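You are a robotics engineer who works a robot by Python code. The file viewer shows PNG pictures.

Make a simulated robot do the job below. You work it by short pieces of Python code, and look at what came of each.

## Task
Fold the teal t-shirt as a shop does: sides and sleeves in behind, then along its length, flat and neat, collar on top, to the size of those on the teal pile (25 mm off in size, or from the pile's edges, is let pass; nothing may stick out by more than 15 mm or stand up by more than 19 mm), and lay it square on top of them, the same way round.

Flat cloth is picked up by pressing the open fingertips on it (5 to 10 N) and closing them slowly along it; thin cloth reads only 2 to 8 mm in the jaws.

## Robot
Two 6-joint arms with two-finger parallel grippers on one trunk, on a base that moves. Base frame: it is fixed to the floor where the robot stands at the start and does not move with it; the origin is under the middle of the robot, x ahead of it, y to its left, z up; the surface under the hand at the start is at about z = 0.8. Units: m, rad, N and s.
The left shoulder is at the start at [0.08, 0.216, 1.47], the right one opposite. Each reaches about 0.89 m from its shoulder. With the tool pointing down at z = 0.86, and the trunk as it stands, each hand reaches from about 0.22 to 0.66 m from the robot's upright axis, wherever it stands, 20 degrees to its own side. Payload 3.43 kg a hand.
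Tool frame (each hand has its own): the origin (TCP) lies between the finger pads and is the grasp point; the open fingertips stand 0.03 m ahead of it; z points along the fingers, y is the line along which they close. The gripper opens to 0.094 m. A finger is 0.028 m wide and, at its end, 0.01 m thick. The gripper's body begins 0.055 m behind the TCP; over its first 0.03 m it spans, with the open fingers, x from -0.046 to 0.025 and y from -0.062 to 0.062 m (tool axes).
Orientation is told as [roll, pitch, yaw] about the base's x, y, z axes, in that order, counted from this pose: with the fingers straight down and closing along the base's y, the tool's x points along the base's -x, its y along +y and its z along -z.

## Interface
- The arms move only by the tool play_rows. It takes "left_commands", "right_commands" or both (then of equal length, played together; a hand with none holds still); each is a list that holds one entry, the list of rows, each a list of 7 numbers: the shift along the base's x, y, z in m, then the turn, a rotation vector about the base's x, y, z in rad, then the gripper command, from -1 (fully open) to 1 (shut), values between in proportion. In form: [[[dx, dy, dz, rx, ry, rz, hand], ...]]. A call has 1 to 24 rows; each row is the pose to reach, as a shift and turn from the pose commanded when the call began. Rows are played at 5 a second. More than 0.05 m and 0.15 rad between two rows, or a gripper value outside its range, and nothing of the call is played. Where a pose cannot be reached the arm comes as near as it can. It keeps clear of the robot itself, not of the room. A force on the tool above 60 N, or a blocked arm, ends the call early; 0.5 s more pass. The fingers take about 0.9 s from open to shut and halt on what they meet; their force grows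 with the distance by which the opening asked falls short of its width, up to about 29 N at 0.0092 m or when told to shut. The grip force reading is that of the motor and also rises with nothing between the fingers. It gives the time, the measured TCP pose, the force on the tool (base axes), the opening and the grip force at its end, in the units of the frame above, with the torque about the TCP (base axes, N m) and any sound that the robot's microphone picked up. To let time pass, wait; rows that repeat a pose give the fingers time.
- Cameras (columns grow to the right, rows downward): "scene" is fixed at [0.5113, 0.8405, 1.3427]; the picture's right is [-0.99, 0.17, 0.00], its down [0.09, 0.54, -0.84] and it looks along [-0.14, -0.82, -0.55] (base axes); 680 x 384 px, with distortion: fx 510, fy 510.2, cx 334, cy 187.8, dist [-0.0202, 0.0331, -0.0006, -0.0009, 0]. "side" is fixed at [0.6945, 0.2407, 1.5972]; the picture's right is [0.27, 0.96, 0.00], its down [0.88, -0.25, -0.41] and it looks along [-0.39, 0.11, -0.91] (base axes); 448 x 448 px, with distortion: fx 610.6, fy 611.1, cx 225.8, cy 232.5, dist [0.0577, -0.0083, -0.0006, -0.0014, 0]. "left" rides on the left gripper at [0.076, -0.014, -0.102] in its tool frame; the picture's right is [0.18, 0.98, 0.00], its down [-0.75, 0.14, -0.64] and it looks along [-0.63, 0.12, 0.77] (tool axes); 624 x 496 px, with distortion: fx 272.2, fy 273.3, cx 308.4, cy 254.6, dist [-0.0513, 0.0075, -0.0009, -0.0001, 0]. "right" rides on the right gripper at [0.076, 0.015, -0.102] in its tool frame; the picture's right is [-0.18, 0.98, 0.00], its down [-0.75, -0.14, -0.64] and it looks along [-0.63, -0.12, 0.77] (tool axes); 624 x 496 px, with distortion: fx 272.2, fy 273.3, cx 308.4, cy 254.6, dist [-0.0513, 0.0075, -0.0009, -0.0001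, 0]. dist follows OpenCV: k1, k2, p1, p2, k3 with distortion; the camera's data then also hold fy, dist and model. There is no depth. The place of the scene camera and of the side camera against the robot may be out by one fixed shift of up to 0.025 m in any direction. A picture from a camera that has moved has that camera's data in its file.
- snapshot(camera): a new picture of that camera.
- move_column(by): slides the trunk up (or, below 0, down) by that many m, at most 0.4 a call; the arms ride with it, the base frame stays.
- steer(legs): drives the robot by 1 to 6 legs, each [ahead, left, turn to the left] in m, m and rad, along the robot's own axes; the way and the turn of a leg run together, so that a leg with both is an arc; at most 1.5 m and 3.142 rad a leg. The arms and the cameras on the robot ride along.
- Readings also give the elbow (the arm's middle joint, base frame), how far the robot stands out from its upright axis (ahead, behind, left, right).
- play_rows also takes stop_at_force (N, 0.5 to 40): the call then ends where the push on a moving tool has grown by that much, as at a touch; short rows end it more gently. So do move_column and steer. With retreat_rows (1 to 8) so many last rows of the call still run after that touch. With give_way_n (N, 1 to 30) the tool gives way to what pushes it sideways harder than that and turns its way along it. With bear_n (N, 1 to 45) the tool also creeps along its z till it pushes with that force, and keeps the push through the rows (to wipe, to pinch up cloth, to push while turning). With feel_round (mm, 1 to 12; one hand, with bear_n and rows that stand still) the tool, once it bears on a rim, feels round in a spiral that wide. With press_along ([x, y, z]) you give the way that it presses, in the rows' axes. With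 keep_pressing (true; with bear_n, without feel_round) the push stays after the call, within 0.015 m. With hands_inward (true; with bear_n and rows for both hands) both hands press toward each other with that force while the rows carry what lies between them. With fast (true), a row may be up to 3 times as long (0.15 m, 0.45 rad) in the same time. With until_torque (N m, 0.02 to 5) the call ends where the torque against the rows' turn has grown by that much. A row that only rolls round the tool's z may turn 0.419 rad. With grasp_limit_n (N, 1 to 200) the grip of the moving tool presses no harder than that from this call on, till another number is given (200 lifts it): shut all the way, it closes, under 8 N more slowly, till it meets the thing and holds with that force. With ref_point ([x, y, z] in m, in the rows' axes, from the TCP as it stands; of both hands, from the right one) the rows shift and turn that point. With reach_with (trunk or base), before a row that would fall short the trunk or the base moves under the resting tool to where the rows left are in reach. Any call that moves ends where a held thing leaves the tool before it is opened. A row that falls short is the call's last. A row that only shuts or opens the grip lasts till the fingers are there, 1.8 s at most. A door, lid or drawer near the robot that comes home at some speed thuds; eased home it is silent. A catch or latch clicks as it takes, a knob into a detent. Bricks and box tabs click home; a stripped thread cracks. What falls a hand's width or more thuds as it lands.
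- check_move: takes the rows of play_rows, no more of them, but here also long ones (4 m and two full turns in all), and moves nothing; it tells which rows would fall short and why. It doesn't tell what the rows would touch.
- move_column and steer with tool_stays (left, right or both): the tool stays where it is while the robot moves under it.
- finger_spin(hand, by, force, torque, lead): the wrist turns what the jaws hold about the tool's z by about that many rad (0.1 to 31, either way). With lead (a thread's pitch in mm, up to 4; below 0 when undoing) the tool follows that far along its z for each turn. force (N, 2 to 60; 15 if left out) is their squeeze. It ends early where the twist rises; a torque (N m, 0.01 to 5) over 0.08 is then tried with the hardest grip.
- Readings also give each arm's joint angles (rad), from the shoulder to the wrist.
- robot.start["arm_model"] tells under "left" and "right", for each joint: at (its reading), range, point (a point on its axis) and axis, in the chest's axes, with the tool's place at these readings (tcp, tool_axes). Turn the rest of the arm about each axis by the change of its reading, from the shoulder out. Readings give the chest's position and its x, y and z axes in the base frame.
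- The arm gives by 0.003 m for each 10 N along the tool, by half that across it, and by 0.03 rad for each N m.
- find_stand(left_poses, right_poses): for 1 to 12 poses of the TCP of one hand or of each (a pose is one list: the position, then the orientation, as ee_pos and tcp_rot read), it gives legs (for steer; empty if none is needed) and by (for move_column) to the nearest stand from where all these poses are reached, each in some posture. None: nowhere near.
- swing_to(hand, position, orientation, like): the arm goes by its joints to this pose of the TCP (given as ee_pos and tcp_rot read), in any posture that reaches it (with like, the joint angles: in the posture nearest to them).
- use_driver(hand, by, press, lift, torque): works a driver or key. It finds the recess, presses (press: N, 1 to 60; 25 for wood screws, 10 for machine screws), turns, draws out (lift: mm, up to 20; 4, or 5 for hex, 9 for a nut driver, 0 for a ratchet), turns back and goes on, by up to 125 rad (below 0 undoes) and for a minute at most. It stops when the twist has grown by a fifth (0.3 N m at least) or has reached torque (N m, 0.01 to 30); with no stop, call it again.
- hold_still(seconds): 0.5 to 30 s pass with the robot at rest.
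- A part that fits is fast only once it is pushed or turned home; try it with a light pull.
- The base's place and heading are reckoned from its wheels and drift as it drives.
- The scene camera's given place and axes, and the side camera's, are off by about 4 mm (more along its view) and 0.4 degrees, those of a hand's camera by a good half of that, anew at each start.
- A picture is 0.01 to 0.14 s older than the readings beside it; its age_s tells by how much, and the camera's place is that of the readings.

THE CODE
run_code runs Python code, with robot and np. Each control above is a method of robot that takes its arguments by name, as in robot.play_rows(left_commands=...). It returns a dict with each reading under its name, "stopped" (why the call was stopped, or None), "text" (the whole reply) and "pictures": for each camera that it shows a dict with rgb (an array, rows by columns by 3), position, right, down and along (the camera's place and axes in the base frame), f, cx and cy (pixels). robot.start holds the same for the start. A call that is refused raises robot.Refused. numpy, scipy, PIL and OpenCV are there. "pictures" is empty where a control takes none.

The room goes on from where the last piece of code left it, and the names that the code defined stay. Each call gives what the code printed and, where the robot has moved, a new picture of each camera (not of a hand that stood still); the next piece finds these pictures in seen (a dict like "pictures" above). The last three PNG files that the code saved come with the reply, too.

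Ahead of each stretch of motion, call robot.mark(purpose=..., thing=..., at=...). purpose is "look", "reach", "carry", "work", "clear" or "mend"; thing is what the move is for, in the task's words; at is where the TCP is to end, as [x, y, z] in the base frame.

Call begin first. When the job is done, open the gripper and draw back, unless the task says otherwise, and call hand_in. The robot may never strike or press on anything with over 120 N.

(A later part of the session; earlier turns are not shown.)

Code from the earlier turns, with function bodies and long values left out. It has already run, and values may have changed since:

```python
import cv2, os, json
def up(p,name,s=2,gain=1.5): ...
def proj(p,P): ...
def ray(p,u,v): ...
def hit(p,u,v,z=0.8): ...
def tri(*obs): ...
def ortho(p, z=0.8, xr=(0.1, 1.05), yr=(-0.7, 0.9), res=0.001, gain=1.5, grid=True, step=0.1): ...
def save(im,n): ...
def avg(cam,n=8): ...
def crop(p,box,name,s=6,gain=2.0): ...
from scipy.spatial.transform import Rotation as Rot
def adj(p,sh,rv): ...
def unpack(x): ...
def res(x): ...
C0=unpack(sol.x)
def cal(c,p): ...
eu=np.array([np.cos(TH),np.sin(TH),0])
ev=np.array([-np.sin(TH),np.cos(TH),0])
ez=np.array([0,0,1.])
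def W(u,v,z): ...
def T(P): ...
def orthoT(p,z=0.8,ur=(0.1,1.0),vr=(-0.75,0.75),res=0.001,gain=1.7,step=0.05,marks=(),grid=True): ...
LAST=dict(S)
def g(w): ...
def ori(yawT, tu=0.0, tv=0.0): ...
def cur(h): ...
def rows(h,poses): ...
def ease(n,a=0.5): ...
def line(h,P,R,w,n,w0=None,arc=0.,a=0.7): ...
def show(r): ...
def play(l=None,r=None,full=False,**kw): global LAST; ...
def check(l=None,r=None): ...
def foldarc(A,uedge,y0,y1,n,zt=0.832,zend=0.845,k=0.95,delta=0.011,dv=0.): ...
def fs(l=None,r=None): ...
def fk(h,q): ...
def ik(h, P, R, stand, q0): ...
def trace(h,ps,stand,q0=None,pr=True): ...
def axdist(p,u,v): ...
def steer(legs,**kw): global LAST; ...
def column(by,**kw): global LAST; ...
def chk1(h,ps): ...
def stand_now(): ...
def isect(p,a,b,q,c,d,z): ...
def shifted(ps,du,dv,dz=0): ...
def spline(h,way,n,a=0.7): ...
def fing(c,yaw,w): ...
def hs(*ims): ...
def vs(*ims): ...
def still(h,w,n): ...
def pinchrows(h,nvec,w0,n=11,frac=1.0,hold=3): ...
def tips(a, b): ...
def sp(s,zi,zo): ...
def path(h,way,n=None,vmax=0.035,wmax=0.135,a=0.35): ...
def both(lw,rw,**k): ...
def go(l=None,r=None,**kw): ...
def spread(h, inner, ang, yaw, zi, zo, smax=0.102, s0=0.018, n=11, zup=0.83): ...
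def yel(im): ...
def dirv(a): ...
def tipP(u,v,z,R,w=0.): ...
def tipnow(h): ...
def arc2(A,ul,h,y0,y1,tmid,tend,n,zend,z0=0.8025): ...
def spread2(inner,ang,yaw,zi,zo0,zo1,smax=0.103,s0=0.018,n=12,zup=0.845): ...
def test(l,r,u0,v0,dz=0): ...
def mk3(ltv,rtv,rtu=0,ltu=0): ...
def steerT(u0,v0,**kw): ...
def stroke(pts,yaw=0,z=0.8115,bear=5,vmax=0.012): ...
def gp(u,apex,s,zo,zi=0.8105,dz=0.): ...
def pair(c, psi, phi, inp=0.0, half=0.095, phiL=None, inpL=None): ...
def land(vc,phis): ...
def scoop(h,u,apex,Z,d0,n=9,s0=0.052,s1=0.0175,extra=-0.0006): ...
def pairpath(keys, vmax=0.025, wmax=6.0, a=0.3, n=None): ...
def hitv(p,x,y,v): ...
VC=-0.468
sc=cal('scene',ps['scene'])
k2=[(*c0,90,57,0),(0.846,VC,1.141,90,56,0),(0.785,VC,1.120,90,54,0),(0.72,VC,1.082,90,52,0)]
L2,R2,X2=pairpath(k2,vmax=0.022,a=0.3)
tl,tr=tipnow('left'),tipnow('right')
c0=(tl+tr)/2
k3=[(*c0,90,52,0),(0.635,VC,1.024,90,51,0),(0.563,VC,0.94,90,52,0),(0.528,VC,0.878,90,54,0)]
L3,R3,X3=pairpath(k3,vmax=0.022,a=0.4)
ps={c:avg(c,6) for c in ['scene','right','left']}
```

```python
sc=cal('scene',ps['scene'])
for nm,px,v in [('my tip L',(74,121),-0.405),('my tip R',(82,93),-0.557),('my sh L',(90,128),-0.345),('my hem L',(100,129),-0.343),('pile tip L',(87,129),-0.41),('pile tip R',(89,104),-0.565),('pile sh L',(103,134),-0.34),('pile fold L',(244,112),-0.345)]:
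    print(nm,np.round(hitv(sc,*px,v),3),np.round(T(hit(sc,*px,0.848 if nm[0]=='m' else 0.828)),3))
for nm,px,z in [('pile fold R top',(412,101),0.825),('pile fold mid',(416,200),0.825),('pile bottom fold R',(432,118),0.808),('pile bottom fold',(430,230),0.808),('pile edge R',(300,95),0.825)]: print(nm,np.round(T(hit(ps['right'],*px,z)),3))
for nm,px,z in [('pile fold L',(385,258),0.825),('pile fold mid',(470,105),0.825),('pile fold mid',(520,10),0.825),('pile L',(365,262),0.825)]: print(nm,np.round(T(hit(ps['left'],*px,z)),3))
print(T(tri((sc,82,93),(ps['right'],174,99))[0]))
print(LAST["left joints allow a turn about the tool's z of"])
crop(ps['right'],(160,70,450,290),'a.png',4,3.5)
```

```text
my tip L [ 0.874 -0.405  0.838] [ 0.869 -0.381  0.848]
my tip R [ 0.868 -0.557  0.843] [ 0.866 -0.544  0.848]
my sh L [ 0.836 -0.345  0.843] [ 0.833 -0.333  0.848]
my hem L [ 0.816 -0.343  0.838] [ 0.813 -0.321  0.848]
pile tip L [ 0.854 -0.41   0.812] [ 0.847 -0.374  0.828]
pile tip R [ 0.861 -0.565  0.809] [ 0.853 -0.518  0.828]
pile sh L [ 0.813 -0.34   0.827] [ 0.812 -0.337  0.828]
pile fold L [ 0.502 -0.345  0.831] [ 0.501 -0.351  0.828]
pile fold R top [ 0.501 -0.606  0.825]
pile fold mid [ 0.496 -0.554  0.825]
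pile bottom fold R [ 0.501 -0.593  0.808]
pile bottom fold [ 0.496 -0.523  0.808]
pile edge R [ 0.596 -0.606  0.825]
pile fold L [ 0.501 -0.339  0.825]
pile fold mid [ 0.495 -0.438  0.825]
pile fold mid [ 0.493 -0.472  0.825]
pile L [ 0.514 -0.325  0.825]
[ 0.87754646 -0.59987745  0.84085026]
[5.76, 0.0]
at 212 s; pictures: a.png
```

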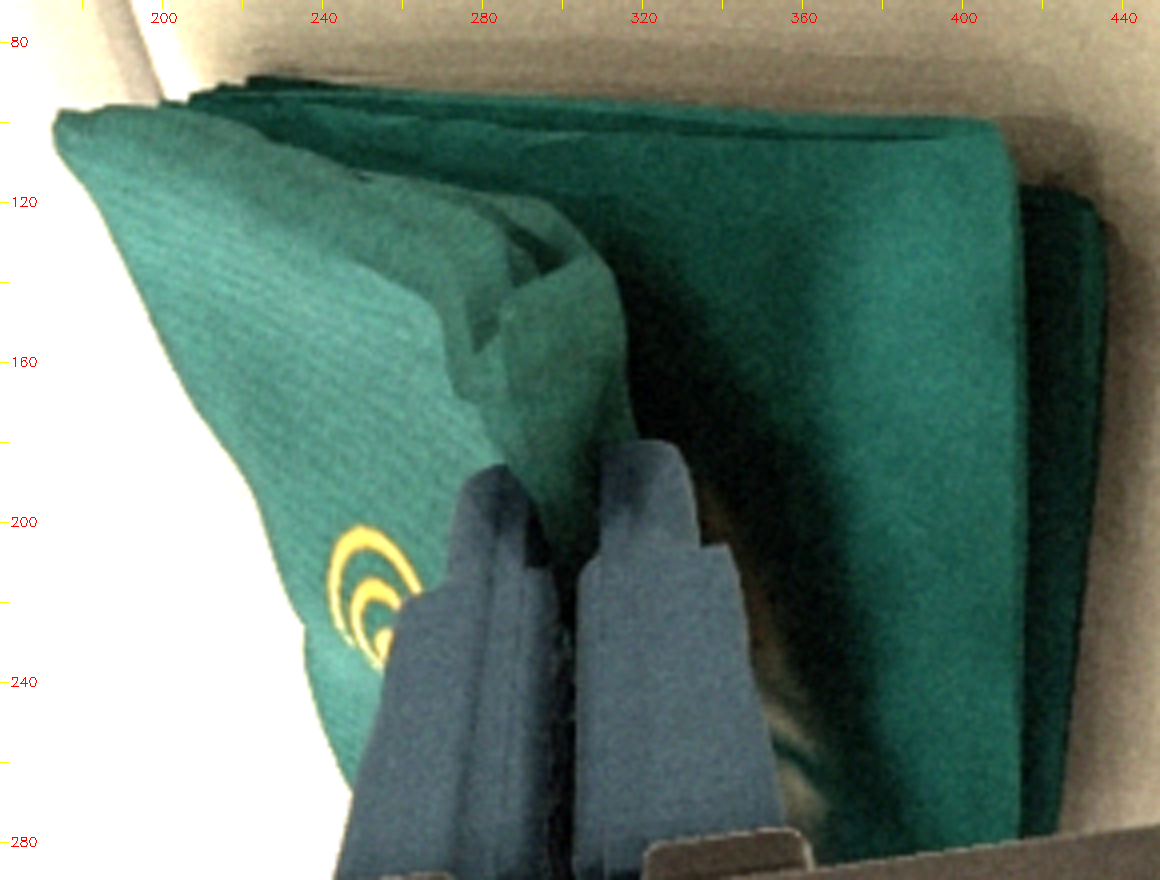

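```python
tl,tr=tipnow('left'),tipnow('right');c0=(tl+tr)/2
k4=[(*c0,90,54,0),(0.515,VC,0.866,90,53.5,0),(0.509,VC,0.850,90,53,0)]
L4,R4,X4=pairpath(k4,vmax=0.008,a=0.4);print(len(L4))
go(L4,R4)
print(tipnow('left'),tipnow('right'))
ps={c:avg(c,6) for c in ['scene','right','left']}
crop(ps['scene'],(50,20,290,160),'a.png',6,2.2)
save(np.clip(hs(ps['left']['rgb']*2.4,ps['right']['rgb']*3.0),0,255).astype(np.uint8),'c.png')
```

```text
6
stopped None t 214.1
left uvz [ 0.4844 -0.3727  0.8696] rot [-53.    0.   98.2] F [-0.6, 2.4, 1.9] w 0.0072 gf 16.8 elb [ 0.166 -0.113  1.096] q [-0.881, -0.033, 0.0, 1.393, -0.939, -1.019, 2.985]
right uvz [ 0.485  -0.5636  0.8687] rot [-53.4   0.1  98.4] F [3.6, 4.1, 2.8] w 0.0072 gf 18.5 elb [ 0.025 -0.506  1.101] q [0.044, -0.276, 0.0, 1.613, 0.38, -0.443, -2.04]
chest [0.0823, -0.2836, 1.4592] base [0.0819, -0.2841, -0.008]
[ 0.50840674 -0.37271353  0.85154496] [ 0.50910668 -0.56359625  0.85081315]
at 214 s; pictures: scene, right, left, side, a.png, c.png
```

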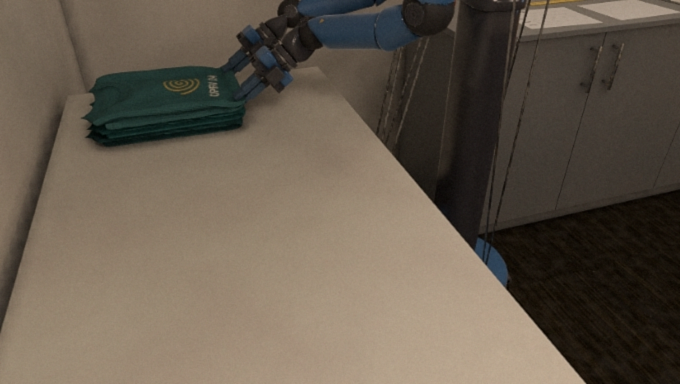

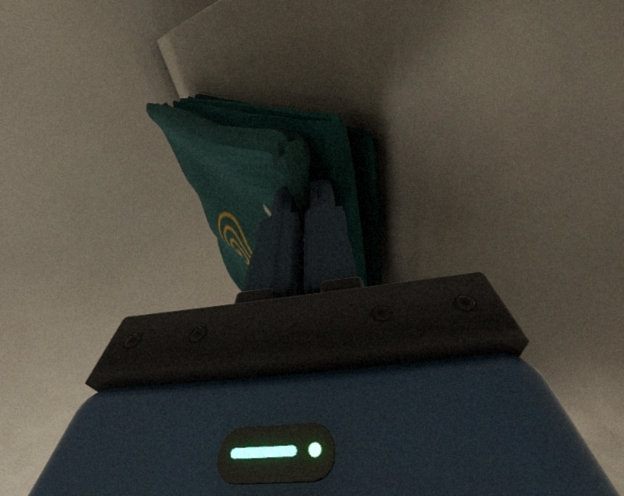

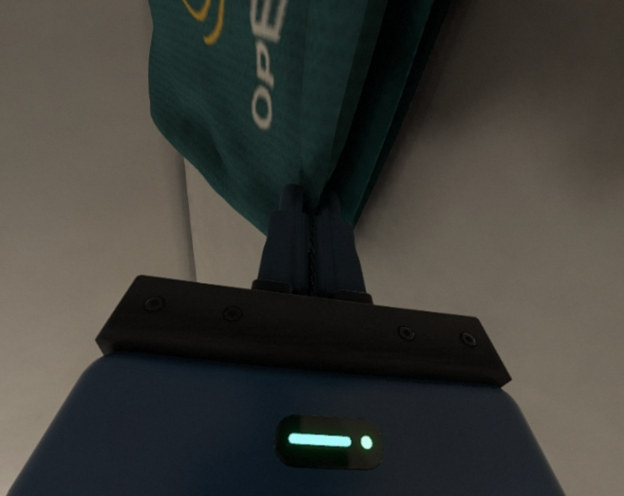

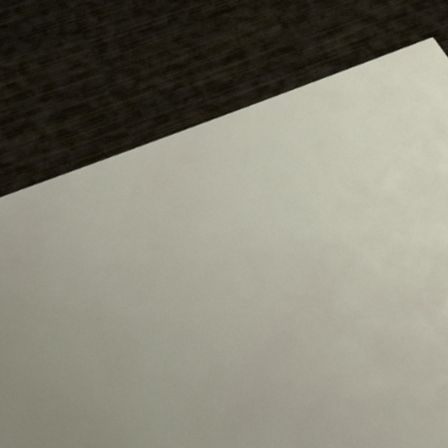

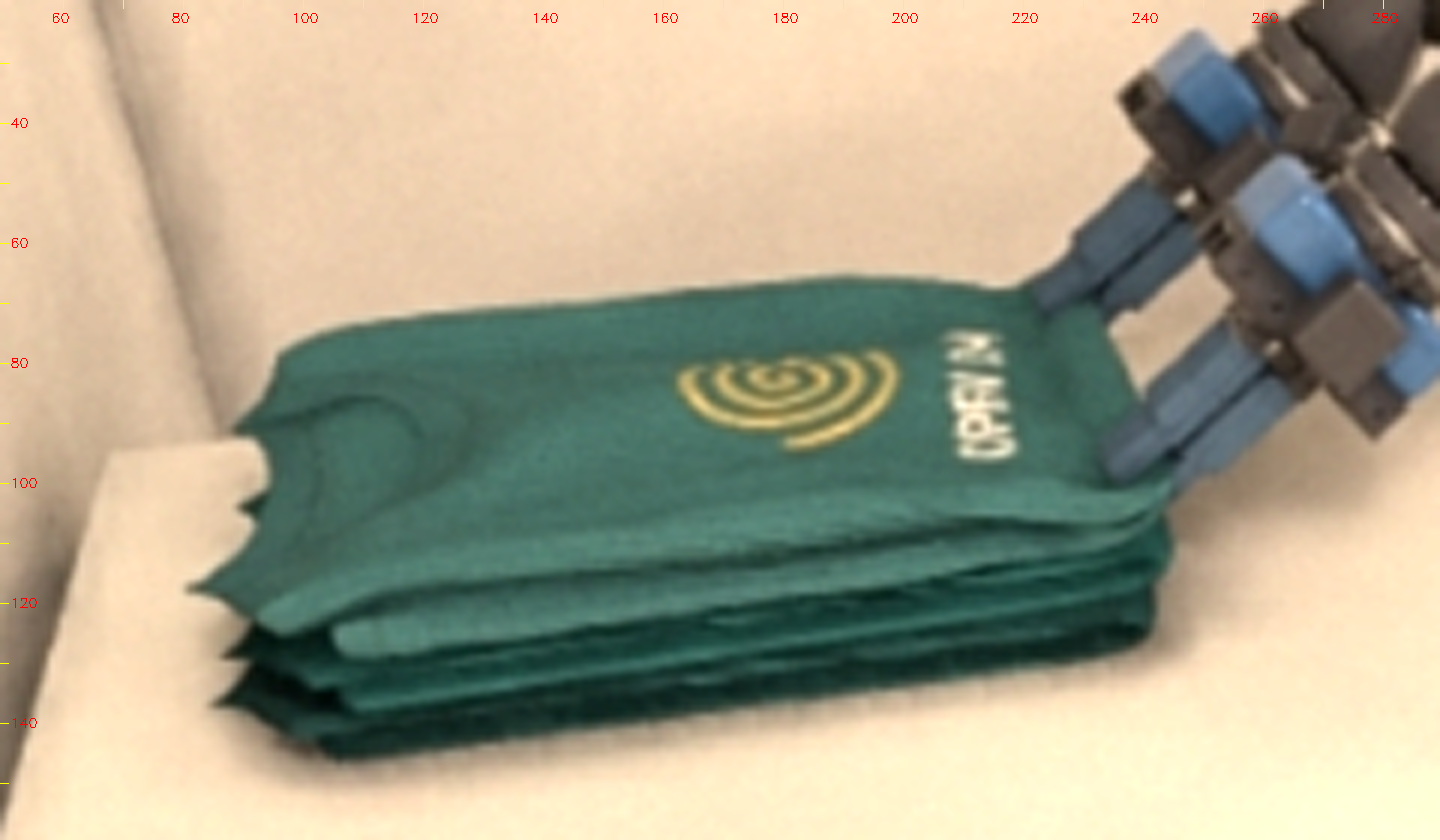

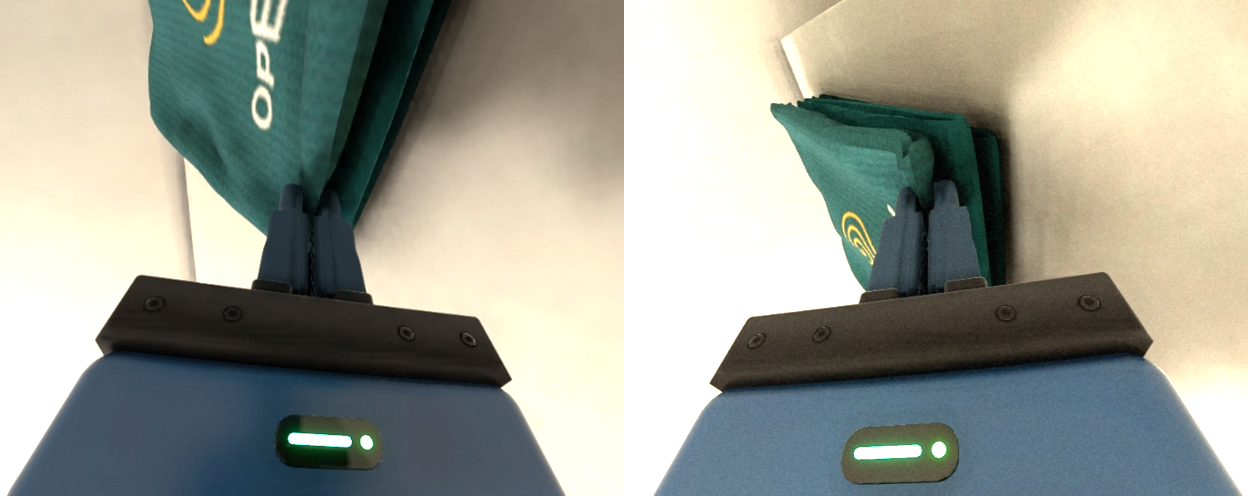

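```python
def relrows(h):
    p,R=cur(h);y=R.apply([0,1,0]);w0=0.0072
    return [(p-y*(w-w0)/2*f,R,w) for w,f in((0.014,0.3),(0.021,0.6),(0.028,0.8),(0.03,1.0),(0.03,1.0))]
La,Ra=relrows('left'),relrows('right');print(np.round(T(La[-1][0]-cur('left')[0]),4));check(La,Ra)
def outway(h,v,v2,e):
    t=T(e[0]+0.03*e[1].apply([0,0,-1]))
    return [tipP(t[0]-0.034,t[1],t[2]+0.004,ori(86,47,0),0.03),tipP(t[0]-0.055,t[1]+(v2-v)*0.2,t[2]+0.05,ori(66,36,0),0.035),tipP(0.465,v2,0.99,ori(0,25,0),0.04)]
lw=outway('left',-0.373,-0.33,La[-1]);rw=outway('right',-0.563,-0.60,Ra[-1])
L,R_=both([La[-1]]+lw,[Ra[-1]]+rw,vmax=0.03);print(len(L));check(L,R_)
```

```text
[0.0069 0.     0.0091]
every row is in reach
16
every row is in reach
at 214 s; pictures: scene, side
```

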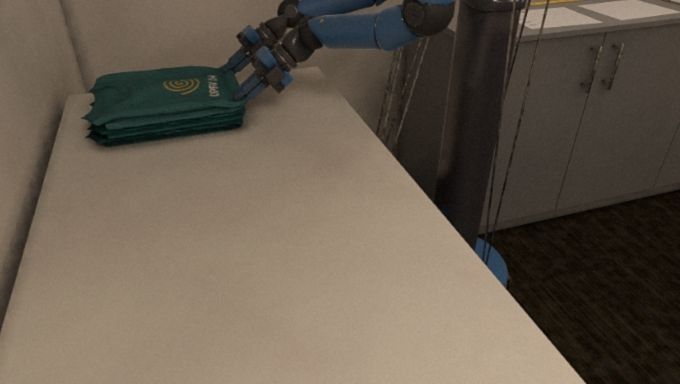

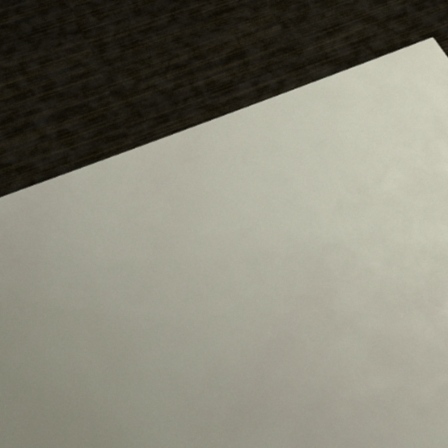

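```python
robot.mark(purpose='clear',thing='teal t-shirt: let go on the pile',at=[float(x) for x in lw[-1][0]])
if go(La,Ra):
    L,R_=both(lw,rw,vmax=0.03);go(L,R_)
ps={c:avg(c,10) for c in ['scene','right','left']}
crop(ps['scene'],(60,50,270,160),'a.png',7,2.2)
up(ps['left'],'b.png',2,2.2);up(ps['right'],'c.png',2,2.8)
```

```text
stopped None t 216.0
left uvz [ 0.4915 -0.3727  0.8776] rot [-53.   -0.3  98.2] F [-2.5, 1.8, -0.5] w 0.03 gf 0.1 elb [ 0.168 -0.114  1.096] q [-0.864, -0.03, 0.0, 1.417, -0.923, -1.025, 2.944]
right uvz [ 0.4918 -0.5639  0.8776] rot [-52.9  -0.2  98.4] F [2.5, 4.0, 0.5] w 0.0305 gf 0.0 elb [ 0.029 -0.506  1.1  ] q [0.04, -0.265, 0.0, 1.639, 0.347, -0.485, -1.997]
chest [0.0827, -0.2838, 1.4591] base [0.0819, -0.2841, -0.008]
stopped None t 220.0
left uvz [ 0.4528 -0.3298  1.0171] rot [ -0.1 -24.9   8.2] F [-1.9, 0.7, 1.0] w 0.0398 gf 0.1 elb [ 0.166 -0.106  1.095] q [-0.688, -0.052, 0.0, 2.082, -0.323, -1.721, 0.744]
right uvz [ 0.4527 -0.5999  1.0173] rot [ -0.4 -25.1   8.3] F [-0.6, 0.1, -1.1] w 0.0403 gf 0.0 elb [ 0.077 -0.515  1.095] q [0.129, -0.133, 0.0, 2.164, 0.113, -1.607, -0.255]
chest [0.0827, -0.2837, 1.4591] base [0.0819, -0.2841, -0.008]
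at 220 s; pictures: scene, right, left, side, a.png, b.png, c.png
```

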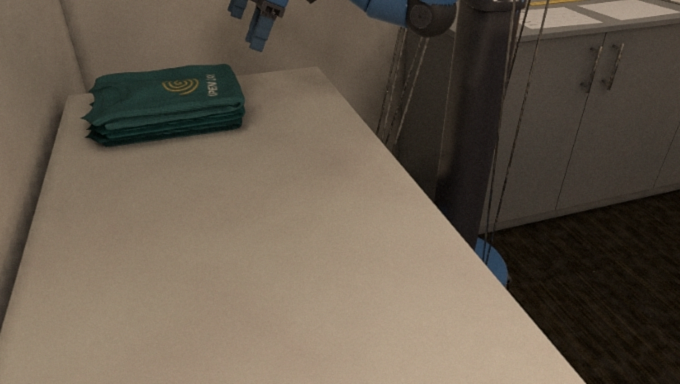

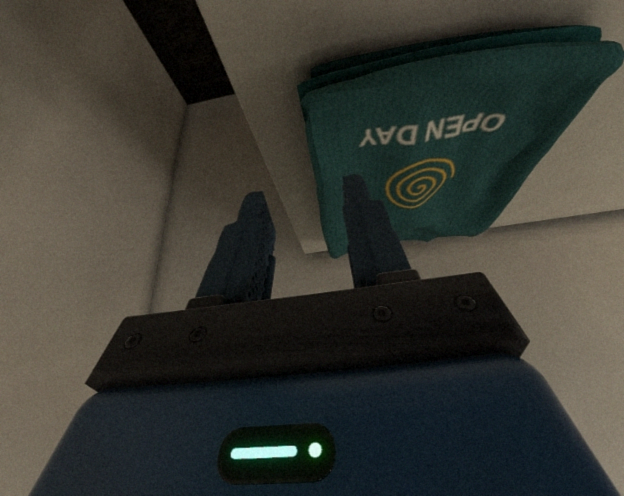

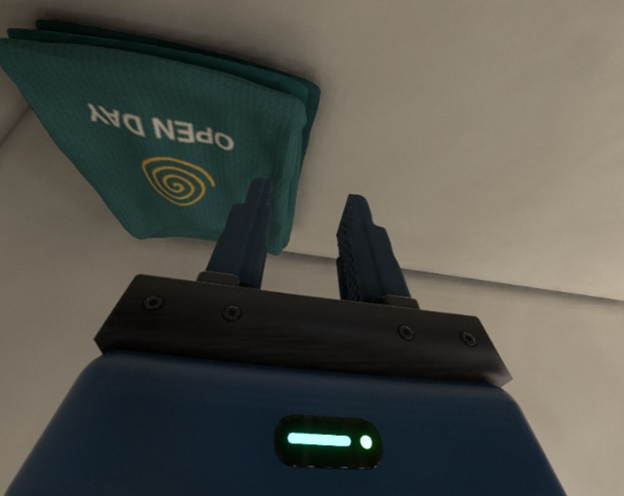

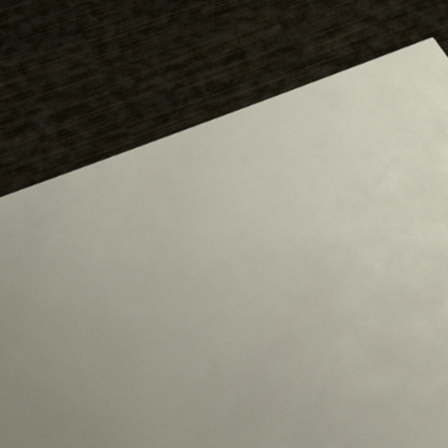

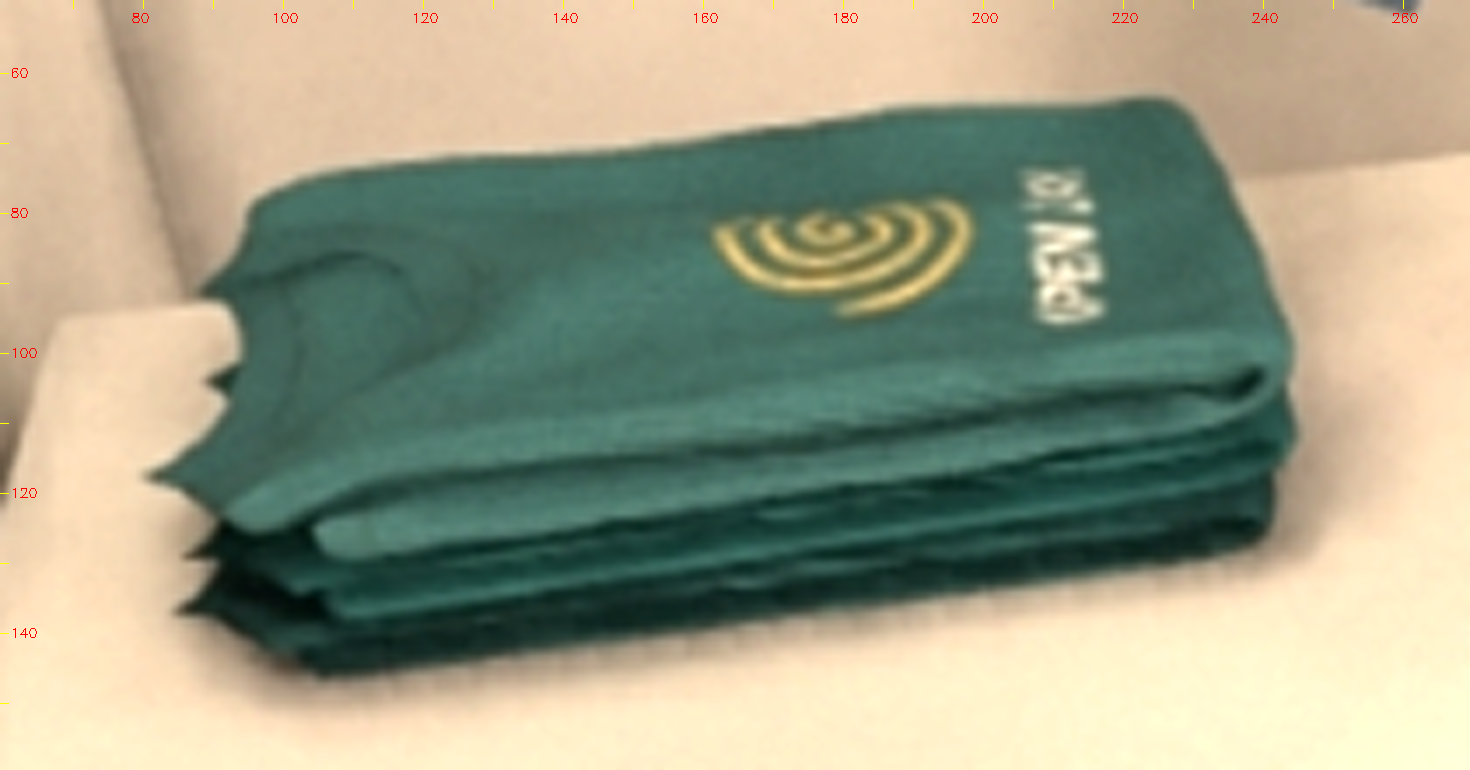

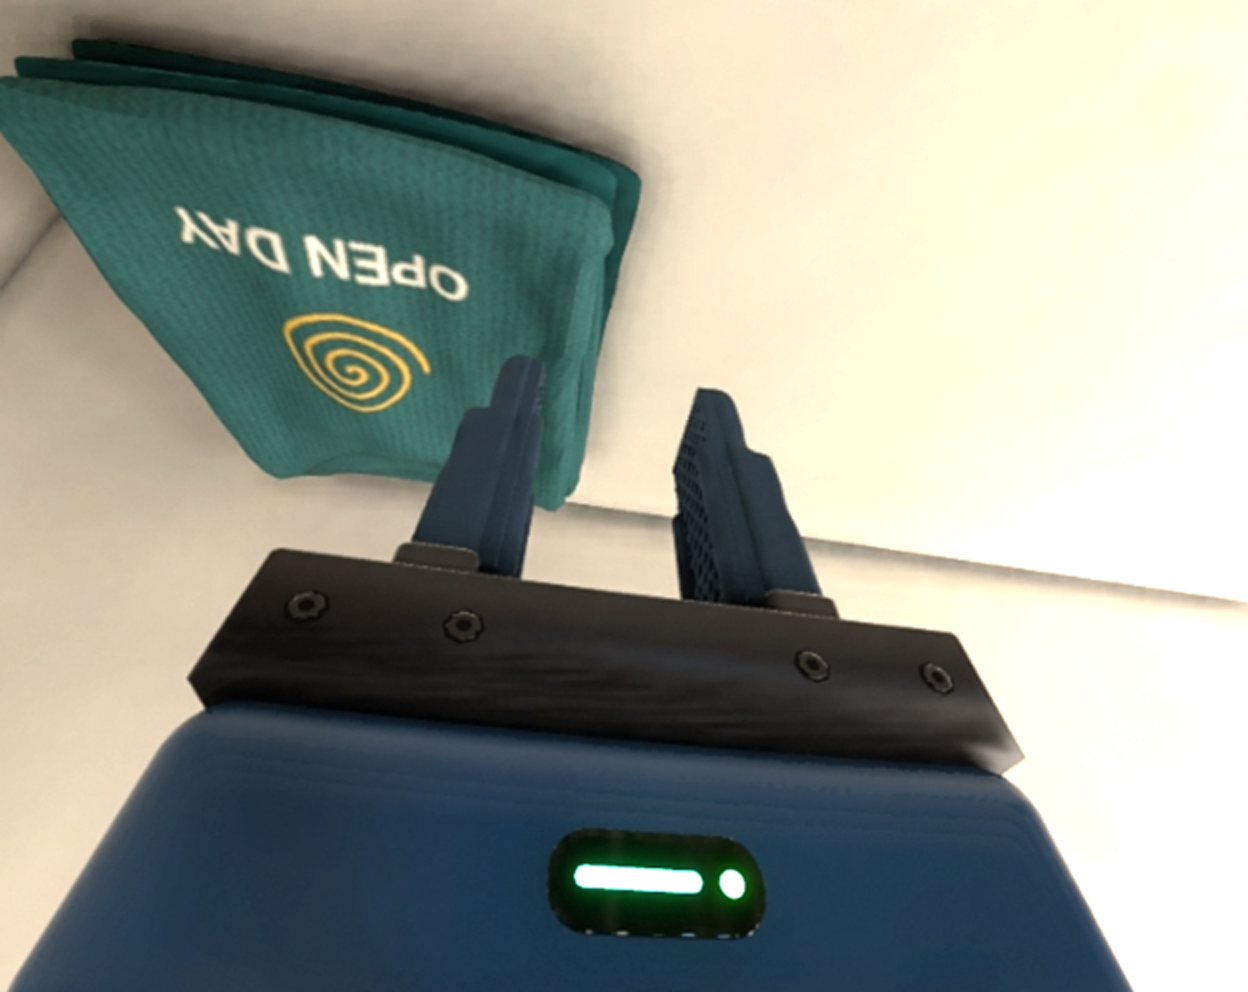

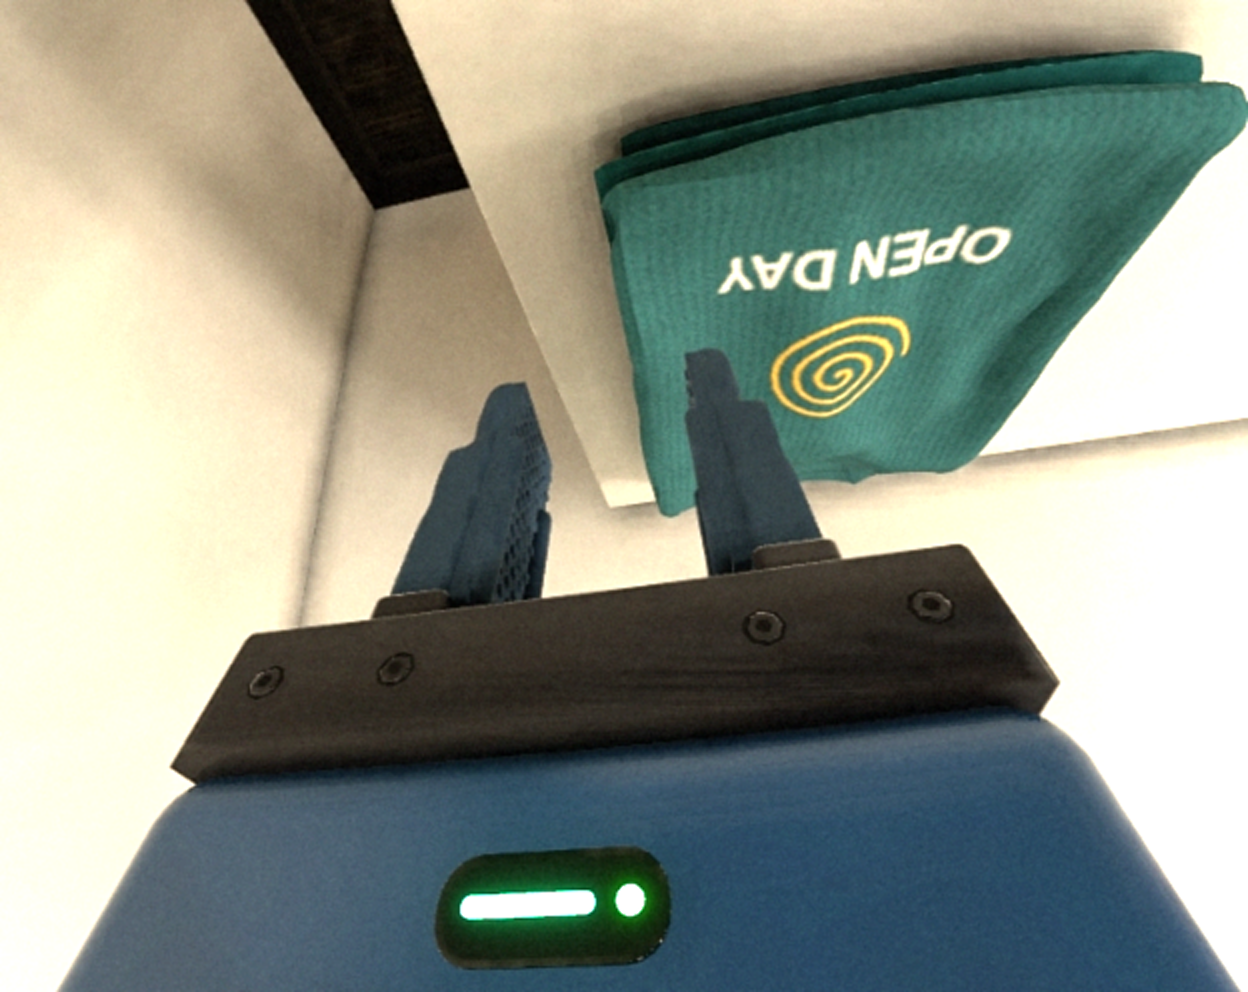

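```python
ps={c:avg(c,40) for c in ['right','left']};ps['scene']=avg('scene',20)
def avgf(cam,n):
    q=[robot.snapshot(camera=cam)['pictures'][cam] for _ in range(n)];p=dict(q[-1]);p['f32']=np.mean([x['rgb'].astype(np.float32) for x in q],0);return p
PF={c:avgf(c,40) for c in('left','right')}
from scipy.ndimage import gaussian_filter as gf_
def sweep(PF,ur=(0.47,0.88),vr=(-0.63,-0.31),res=0.001,zs=np.arange(0.825,0.895,0.001),sig=(1.0,4.0),win=9):
    us=np.arange(ur[1],ur[0],-res);vs_=np.arange(vr[1],vr[0],-res);V,U=np.meshgrid(vs_,us);S=[]
    G={c:np.log(PF[c]['f32'][...,1]+PF[c]['f32'][...,2]+4).astype(np.float32) for c in PF}
    for z in zs:
        P=U[...,None]*eu+V[...,None]*ev+z*ez;I=[]
        for c in PF:
            x,y=proj(PF[c],P);a=cv2.remap(G[c],x.astype(np.float32),y.astype(np.float32),cv2.INTER_CUBIC)
            a=gf_(a,sig[0])-gf_(a,sig[1]);a=a/np.sqrt(gf_(a*a,4)+1e-6);I.append(a)
        S.append(gf_(I[0]*I[1],win)/np.sqrt(gf_(I[0]**2,win)*gf_(I[1]**2,win)+1e-9))
    S=np.array(S);return us,vs_,zs,S
us,vs_,zs,S=sweep(PF)
Z=zs[S.argmax(0)];Q=S.max(0)
def showZ(Z,Q,name,q=0.3,lo=0.835,hi=0.885):
    im=cv2.applyColorMap(np.clip((Z-lo)/(hi-lo)*255,0,255).astype(np.uint8),cv2.COLORMAP_JET)[...,::-1].copy();im[Q<q]=im[Q<q]//4
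    im=cv2.resize(im,None,fx=2,fy=2,interpolation=cv2.INTER_NEAREST)
    for i in range(15,Z.shape[0],25):
        for j in range(12,Z.shape[1],22):
            if Q[i,j]>q: cv2.putText(im,'%d'%round((Z[i,j]-0.8)*1000),(2*j-8,2*i+4),0,0.42,(0,0,0),1)
    return im
o=hs(orthoT(ps['left'],0.857,(0.47,0.88),(-0.63,-0.31),0.0005,2.2,0.04),orthoT(ps['right'],0.857,(0.47,0.88),(-0.63,-0.31),0.0005,2.9,0.04))
save(o,'a.png');save(showZ(Z,Q,''),'b.png')
```

```text
at 220 s; pictures: a.png, b.png
```

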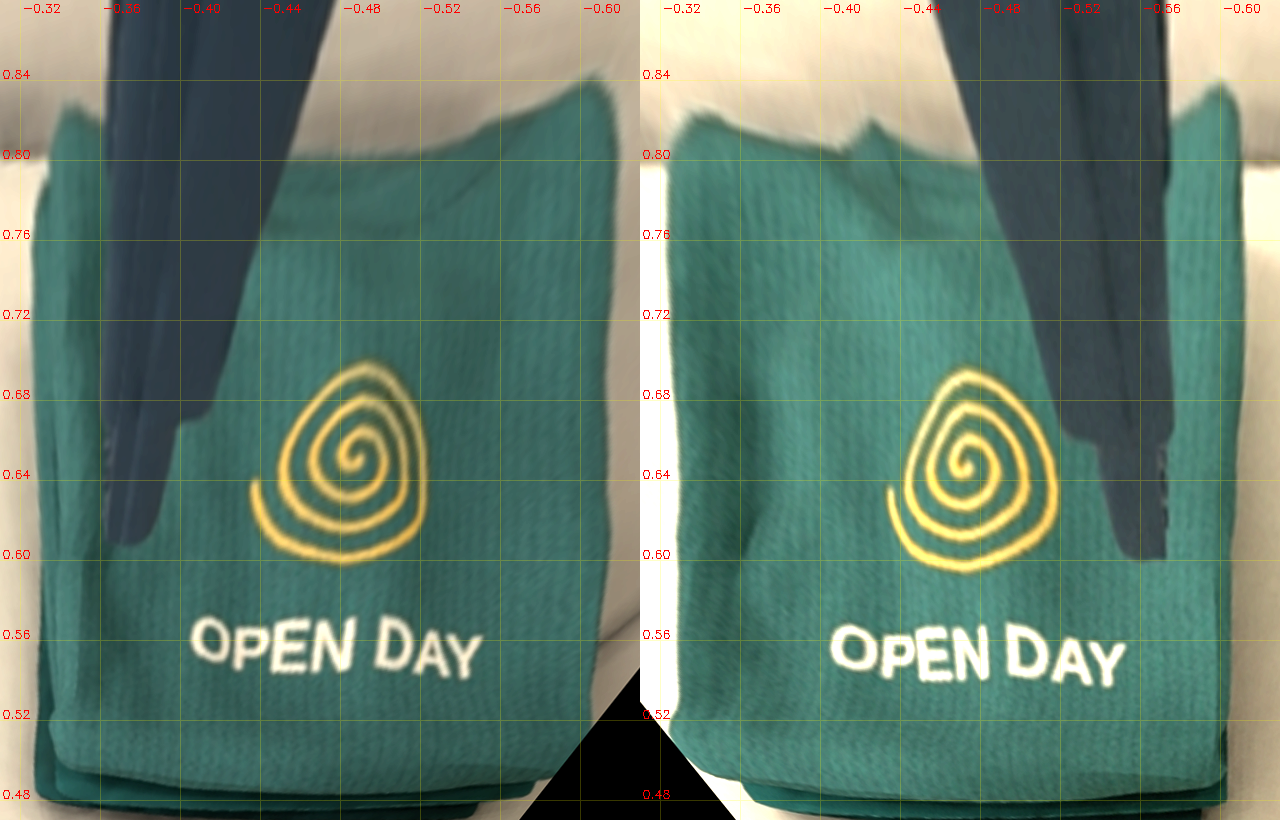

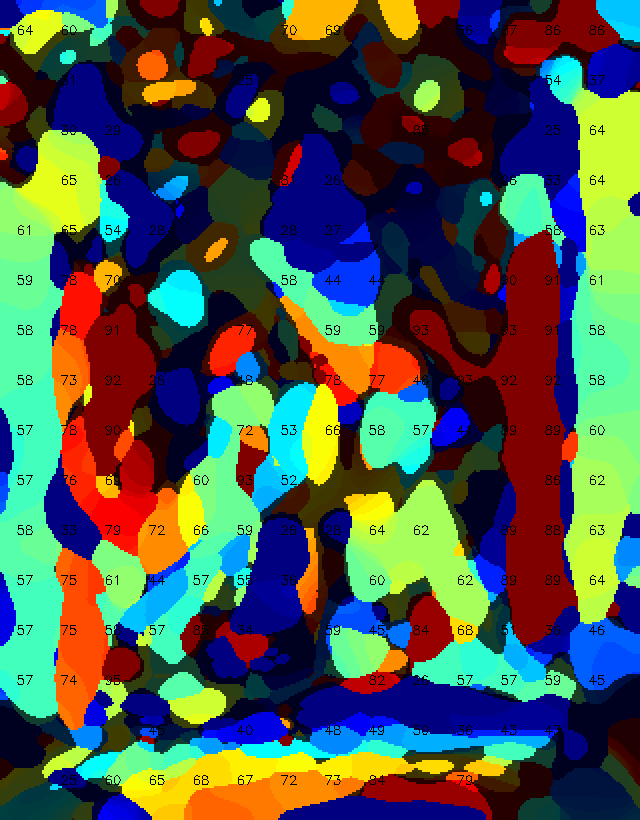

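```python
def rotcam(p,rv):
    q=dict(p);R=Rot.from_rotvec(rv)
    for k in('right','down','along'): q[k]=R.apply(np.array(p[k]))
    return q
best=[]
for a in np.arange(-1.2,1.21,0.2):
    P2={'left':PF['left'],'right':rotcam(PF['right'],np.radians(a)*ev)}
    u_,v_,z_,S_=sweep(P2,ur=(0.51,0.72),vr=(-0.55,-0.39),res=0.001,zs=np.arange(0.845,0.88,0.001),win=7)
    M=S_.max(0);best.append((a,M.mean(),M[:70].mean(),M[70:140].mean(),M[140:].mean()))
print(np.round(best,3))
```

```text
[[-1.2    0.372  0.35   0.392  0.374]
 [-1.     0.403  0.356  0.414  0.439]
 [-0.8    0.462  0.361  0.457  0.569]
 [-0.6    0.533  0.367  0.554  0.679]
 [-0.4    0.559  0.405  0.629  0.643]
 [-0.2    0.493  0.43   0.557  0.491]
 [-0.     0.413  0.399  0.449  0.39 ]
 [ 0.2    0.376  0.38   0.392  0.356]
 [ 0.4    0.365  0.373  0.381  0.341]
 [ 0.6    0.369  0.367  0.4    0.339]
 [ 0.8    0.38   0.377  0.423  0.341]
 [ 1.     0.386  0.382  0.436  0.34 ]
 [ 1.2    0.37   0.362  0.415  0.332]]
at 220 s; pictures: none, as the robot has not moved
```

```python
def sweep2(PF,As,prior,**k):
    out=None
    for a in As:
        P2={'left':PF['left'],'right':rotcam(PF['right'],np.radians(a)*ev)}
        u_,v_,z_,S_=sweep(P2,**k);S_=S_-(0.8*(a-prior(u_))**2)[None,:,None]
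        out=S_ if out is None else np.maximum(out,S_)
    return u_,v_,z_,out
us,vs_,zs,S=sweep2(PF,np.arange(-0.7,0.21,0.1),lambda u:np.interp(u,[0.5,0.545,0.615,0.685,0.76,0.85],[-0.62,-0.55,-0.4,-0.25,-0.12,0]),win=6,zs=np.arange(0.832,0.89,0.001),sig=(0.8,3.0))
Z=zs[S.argmax(0)];Q=S.max(0);save(showZ(Z,Q,'',q=0.4),'b.png')
def pk(name,pl,pr):
    X_,e=tri((ps['left'],*pl),(rotcam(ps['right'],np.radians(-0.45)*ev),*pr));print(name,np.round(T(X_),3),np.round(e,4))
pk('O',(224,142),(493,122));pk('Y',(89,104),(361,145));pk('spiral c',(177,187),(420,187));pk('spiral end',(214,186),(451,178));pk('spiral top',(186,206),(410,208))
pk('pile top shirt R corner',(9,29),(298,85));pk('pile bottom R corner',(37,20),(311,69));pk('pile top L corner',(307,88),(600,29))
```

```text
O [ 0.56  -0.415  0.858] [0.0007 0.0007]
Y [ 0.553 -0.55   0.854] [0.0068 0.0068]
spiral c [ 0.634 -0.478  0.871] [0.0008 0.0008]
spiral end [ 0.637 -0.435  0.86 ] [0.0009 0.0009]
spiral top [ 0.686 -0.48   0.865] [0.0006 0.0006]
pile top shirt R corner [ 0.502 -0.604  0.826] [0.0003 0.0003]
pile bottom R corner [ 0.502 -0.59   0.807] [0.0003 0.0003]
pile top L corner [ 0.501 -0.338  0.83 ] [0.001 0.001]
at 220 s; pictures: b.png
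```

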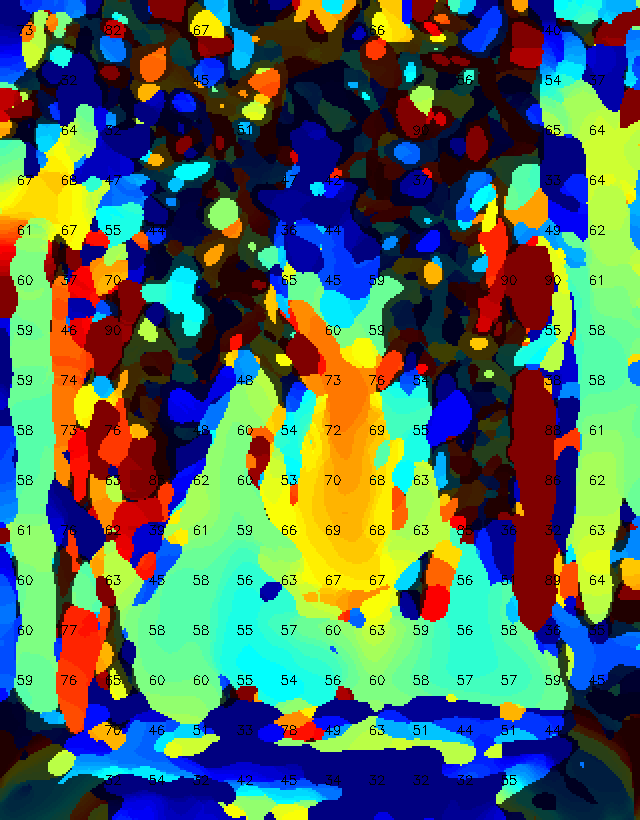

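```python
S0=avgf('scene',60)
def sil(p,cols,y0=55,y1=92):
    im=p['f32'];g_=(im[...,1]-im[...,0])/(im.sum(2)+1);out=[]
    for x in cols:
        c=g_[y0:y1,x-1:x+2].mean(1);lum=im[y0:y1,x-1:x+2,0].mean(1);i=np.argmax(c>0.03)
        hi,lo=lum[i-4],lum[i+3];m=(hi+lo)/2;j=i-4
        while lum[j+1]>m:j+=1
        out.append(y0+j+(lum[j]-m)/(lum[j]-lum[j+1]))
    return np.array(out)
cols=np.arange(110,228,9);s0=sil(S0,cols)
sc=cal('scene',ps['scene'])
print(np.round([hitv(sc,x,y,-0.603)[[0,2]] for x,y in zip(cols,s0)],3).T)
p0=dict(C0['scene']);p0['f32']=p0['rgb'].astype(np.float32);sp=sil(p0,cols[1:],65,100)
print(np.round([hitv(sc,x,y,-0.610)[[0,2]] for x,y in zip(cols[1:],sp)],3).T)
for uu in (0.60,0.66,0.72):
  for dz in (0,-0.2):
    sn=stand_now();test([tipP(uu,-0.349,z,ori(90),0.08) for z in(0.90,0.836)],[tipP(uu,-0.584,z,ori(90),0.08) for z in(0.90,0.836)],sn[0],sn[1],dz)
```

```text
[[0.799 0.777 0.755 0.733 0.711 0.689 0.666 0.643 0.619 0.596 0.573 0.549
  0.526 0.502]
 [0.868 0.868 0.868 0.866 0.865 0.865 0.866 0.866 0.868 0.868 0.866 0.863
  0.862 0.859]]
[[0.785 0.763 0.74  0.717 0.695 0.672 0.648 0.625 0.601 0.577 0.553 0.529
  0.505]
 [0.833 0.834 0.834 0.834 0.833 0.833 0.833 0.832 0.832 0.833 0.833 0.833
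  0.828]]
0.04154386246992346 -0.29257321731676006 every row is in reach
0.04154386246992346 -0.29257321731676006 left hand would fall short: row 1, 2 (row 1: joint 5 at its end (1 is at the shoulder); short by 0.106 m and 0.925 rad; no clear posture reaches the last pose from here; it does with the base 0.0 m ahead and 0.1 to the left; it does with the tool turned by [0.035, -0.262, 0.0] rad about the base axes; with reach_with the robot looks for a place from which the rows are in reach)
right hand would fall short: row 1, 2 (
0.04154386246992346 -0.29257321731676006 left hand would fall short: row 2 (row 2: the arm is stretched; short by 0.006 m and 0.0 rad; the last pose is in reach with the trunk moved by -0.15 m; with reach_with the robot looks for a place from which the rows are in reach)
right hand would fall short: row 2 (row 2: the arm is stretched; short by 0.019 m and 0.0 rad; the last pose is in reach with the trunk moved by -0.15 m; with reach_with the robot looks for
0.04154386246992346 -0.29257321731676006 left hand would fall short: row 1, 2 (row 1: joint 5 at its end (1 is at the shoulder); short by 0.115 m and 0.785 rad; another posture of the arm reaches the last pose; with reach_with the robot looks for a place from which the rows are in reach)
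right hand would fall short: row 1 (row 1: joint 5 at its end (1 is at the shoulder); short by 0.085 m and 0.576 rad; another posture of the arm reaches the last pose; with
0.04154386246992346 -0.29257321731676006 left hand would fall short: row 1, 2 (row 1: the arm is stretched; short by 0.017 m and 0.087 rad; the last pose is in reach with the trunk moved by -0.15 m; with reach_with the robot looks for a place from which the rows are in reach)
right hand would fall short: row 1, 2 (row 1: the arm is stretched; short by 0.025 m and 0.14 rad; the last pose is in reach with the trunk moved by -0.15 m; with reach_with the robot 
0.04154386246992346 -0.29257321731676006 every row is in reach
at 220 s; pictures: scene, side
```

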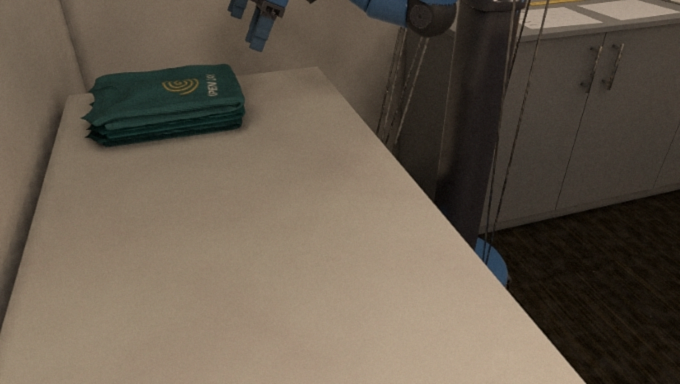

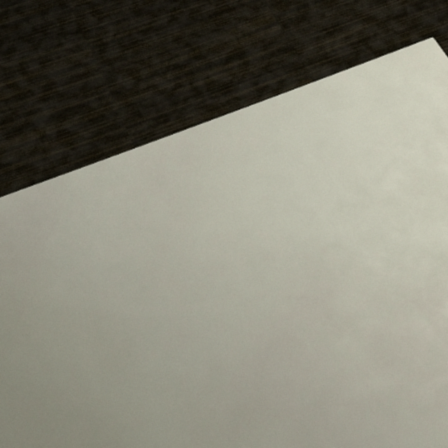

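```python
home_r=cur('right')+(0.04,)
Rm=ori(0,8,0);um,vm=0.652,-0.481
app=[tipP(0.58,-0.53,0.93,ori(0,14,0),0.022),tipP(um-0.003,vm,0.885,Rm,0.012),tipP(um,vm,0.852,Rm,0.012)]
R_=path('right',app,vmax=0.03);print(len(R_));check(None,R_+[tipP(um,vm,0.834,Rm,0.09)])
```

```text
12
every row is in reach
at 220 s; pictures: scene, side
```

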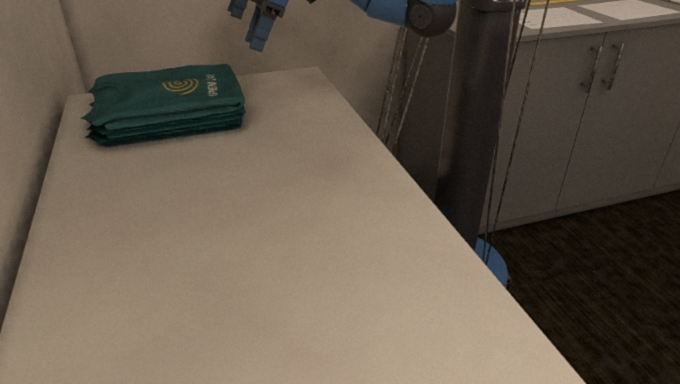

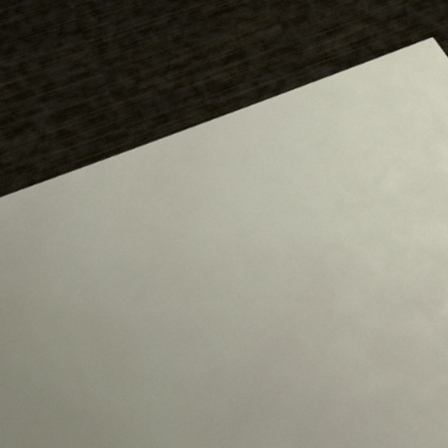

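```python
app[-1]=tipP(um,vm,0.857,Rm,0.012)
robot.mark(purpose='work',thing='teal t-shirt: smooth the ridge on its top flat',at=[float(x) for x in tipP(um,vm,0.845,Rm)[0]])
if go(None,path('right',app,vmax=0.03)):
    play(r=still('right',0.012,3)+[still('right',w,1)[0] for w in np.linspace(0.022,0.092,8)],bear_n=5)
print(tipnow('right'))
q={c:avg(c,6) for c in ['scene','left']}
crop(q['scene'],(60,50,270,160),'a.png',7,2.2);crop(q['left'],(0,0,340,280),'b.png',4,2.2)
```

```text
stopped None t 223.0
left uvz [ 0.4522 -0.3298  1.017 ] rot [ -0.1 -25.    8.2] F [-0.6, 1.3, 0.6] w 0.0398 gf 0.1 elb [ 0.166 -0.105  1.095] q [-0.689, -0.052, 0.0, 2.082, -0.323, -1.721, 0.744]
right uvz [ 0.6475 -0.4803  0.8875] rot [ 0.4 -7.8  8.1] F [0.2, -0.9, 1.1] w 0.0125 gf 0.1 elb [ 0.311 -0.502  1.172] q [-0.222, 0.562, 0.0, 0.867, -0.003, -1.293, 0.07]
chest [0.0826, -0.2835, 1.4592] base [0.0819, -0.2841, -0.008]
stopped None t 227.7
left uvz [ 0.4519 -0.3298  1.0172] rot [ -0.1 -25.    8.2] F [-0.6, 1.6, 1.1] w 0.0398 gf 0.0 elb [ 0.166 -0.105  1.095] q [-0.689, -0.052, 0.0, 2.082, -0.323, -1.721, 0.744]
right uvz [ 0.6485 -0.4804  0.8798] rot [ 0.1 -7.8  8.1] F [0.2, 0.8, 5.7] w 0.0912 gf 0.0 elb [ 0.316 -0.502  1.176] q [-0.223, 0.578, 0.0, 0.813, -0.009, -1.257, 0.072]
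chest [0.0821, -0.2835, 1.4591] base [0.0819, -0.2841, -0.008]
[ 0.65257431 -0.48038227  0.85007707]
at 228 s; pictures: scene, right, side, a.png, b.png
```

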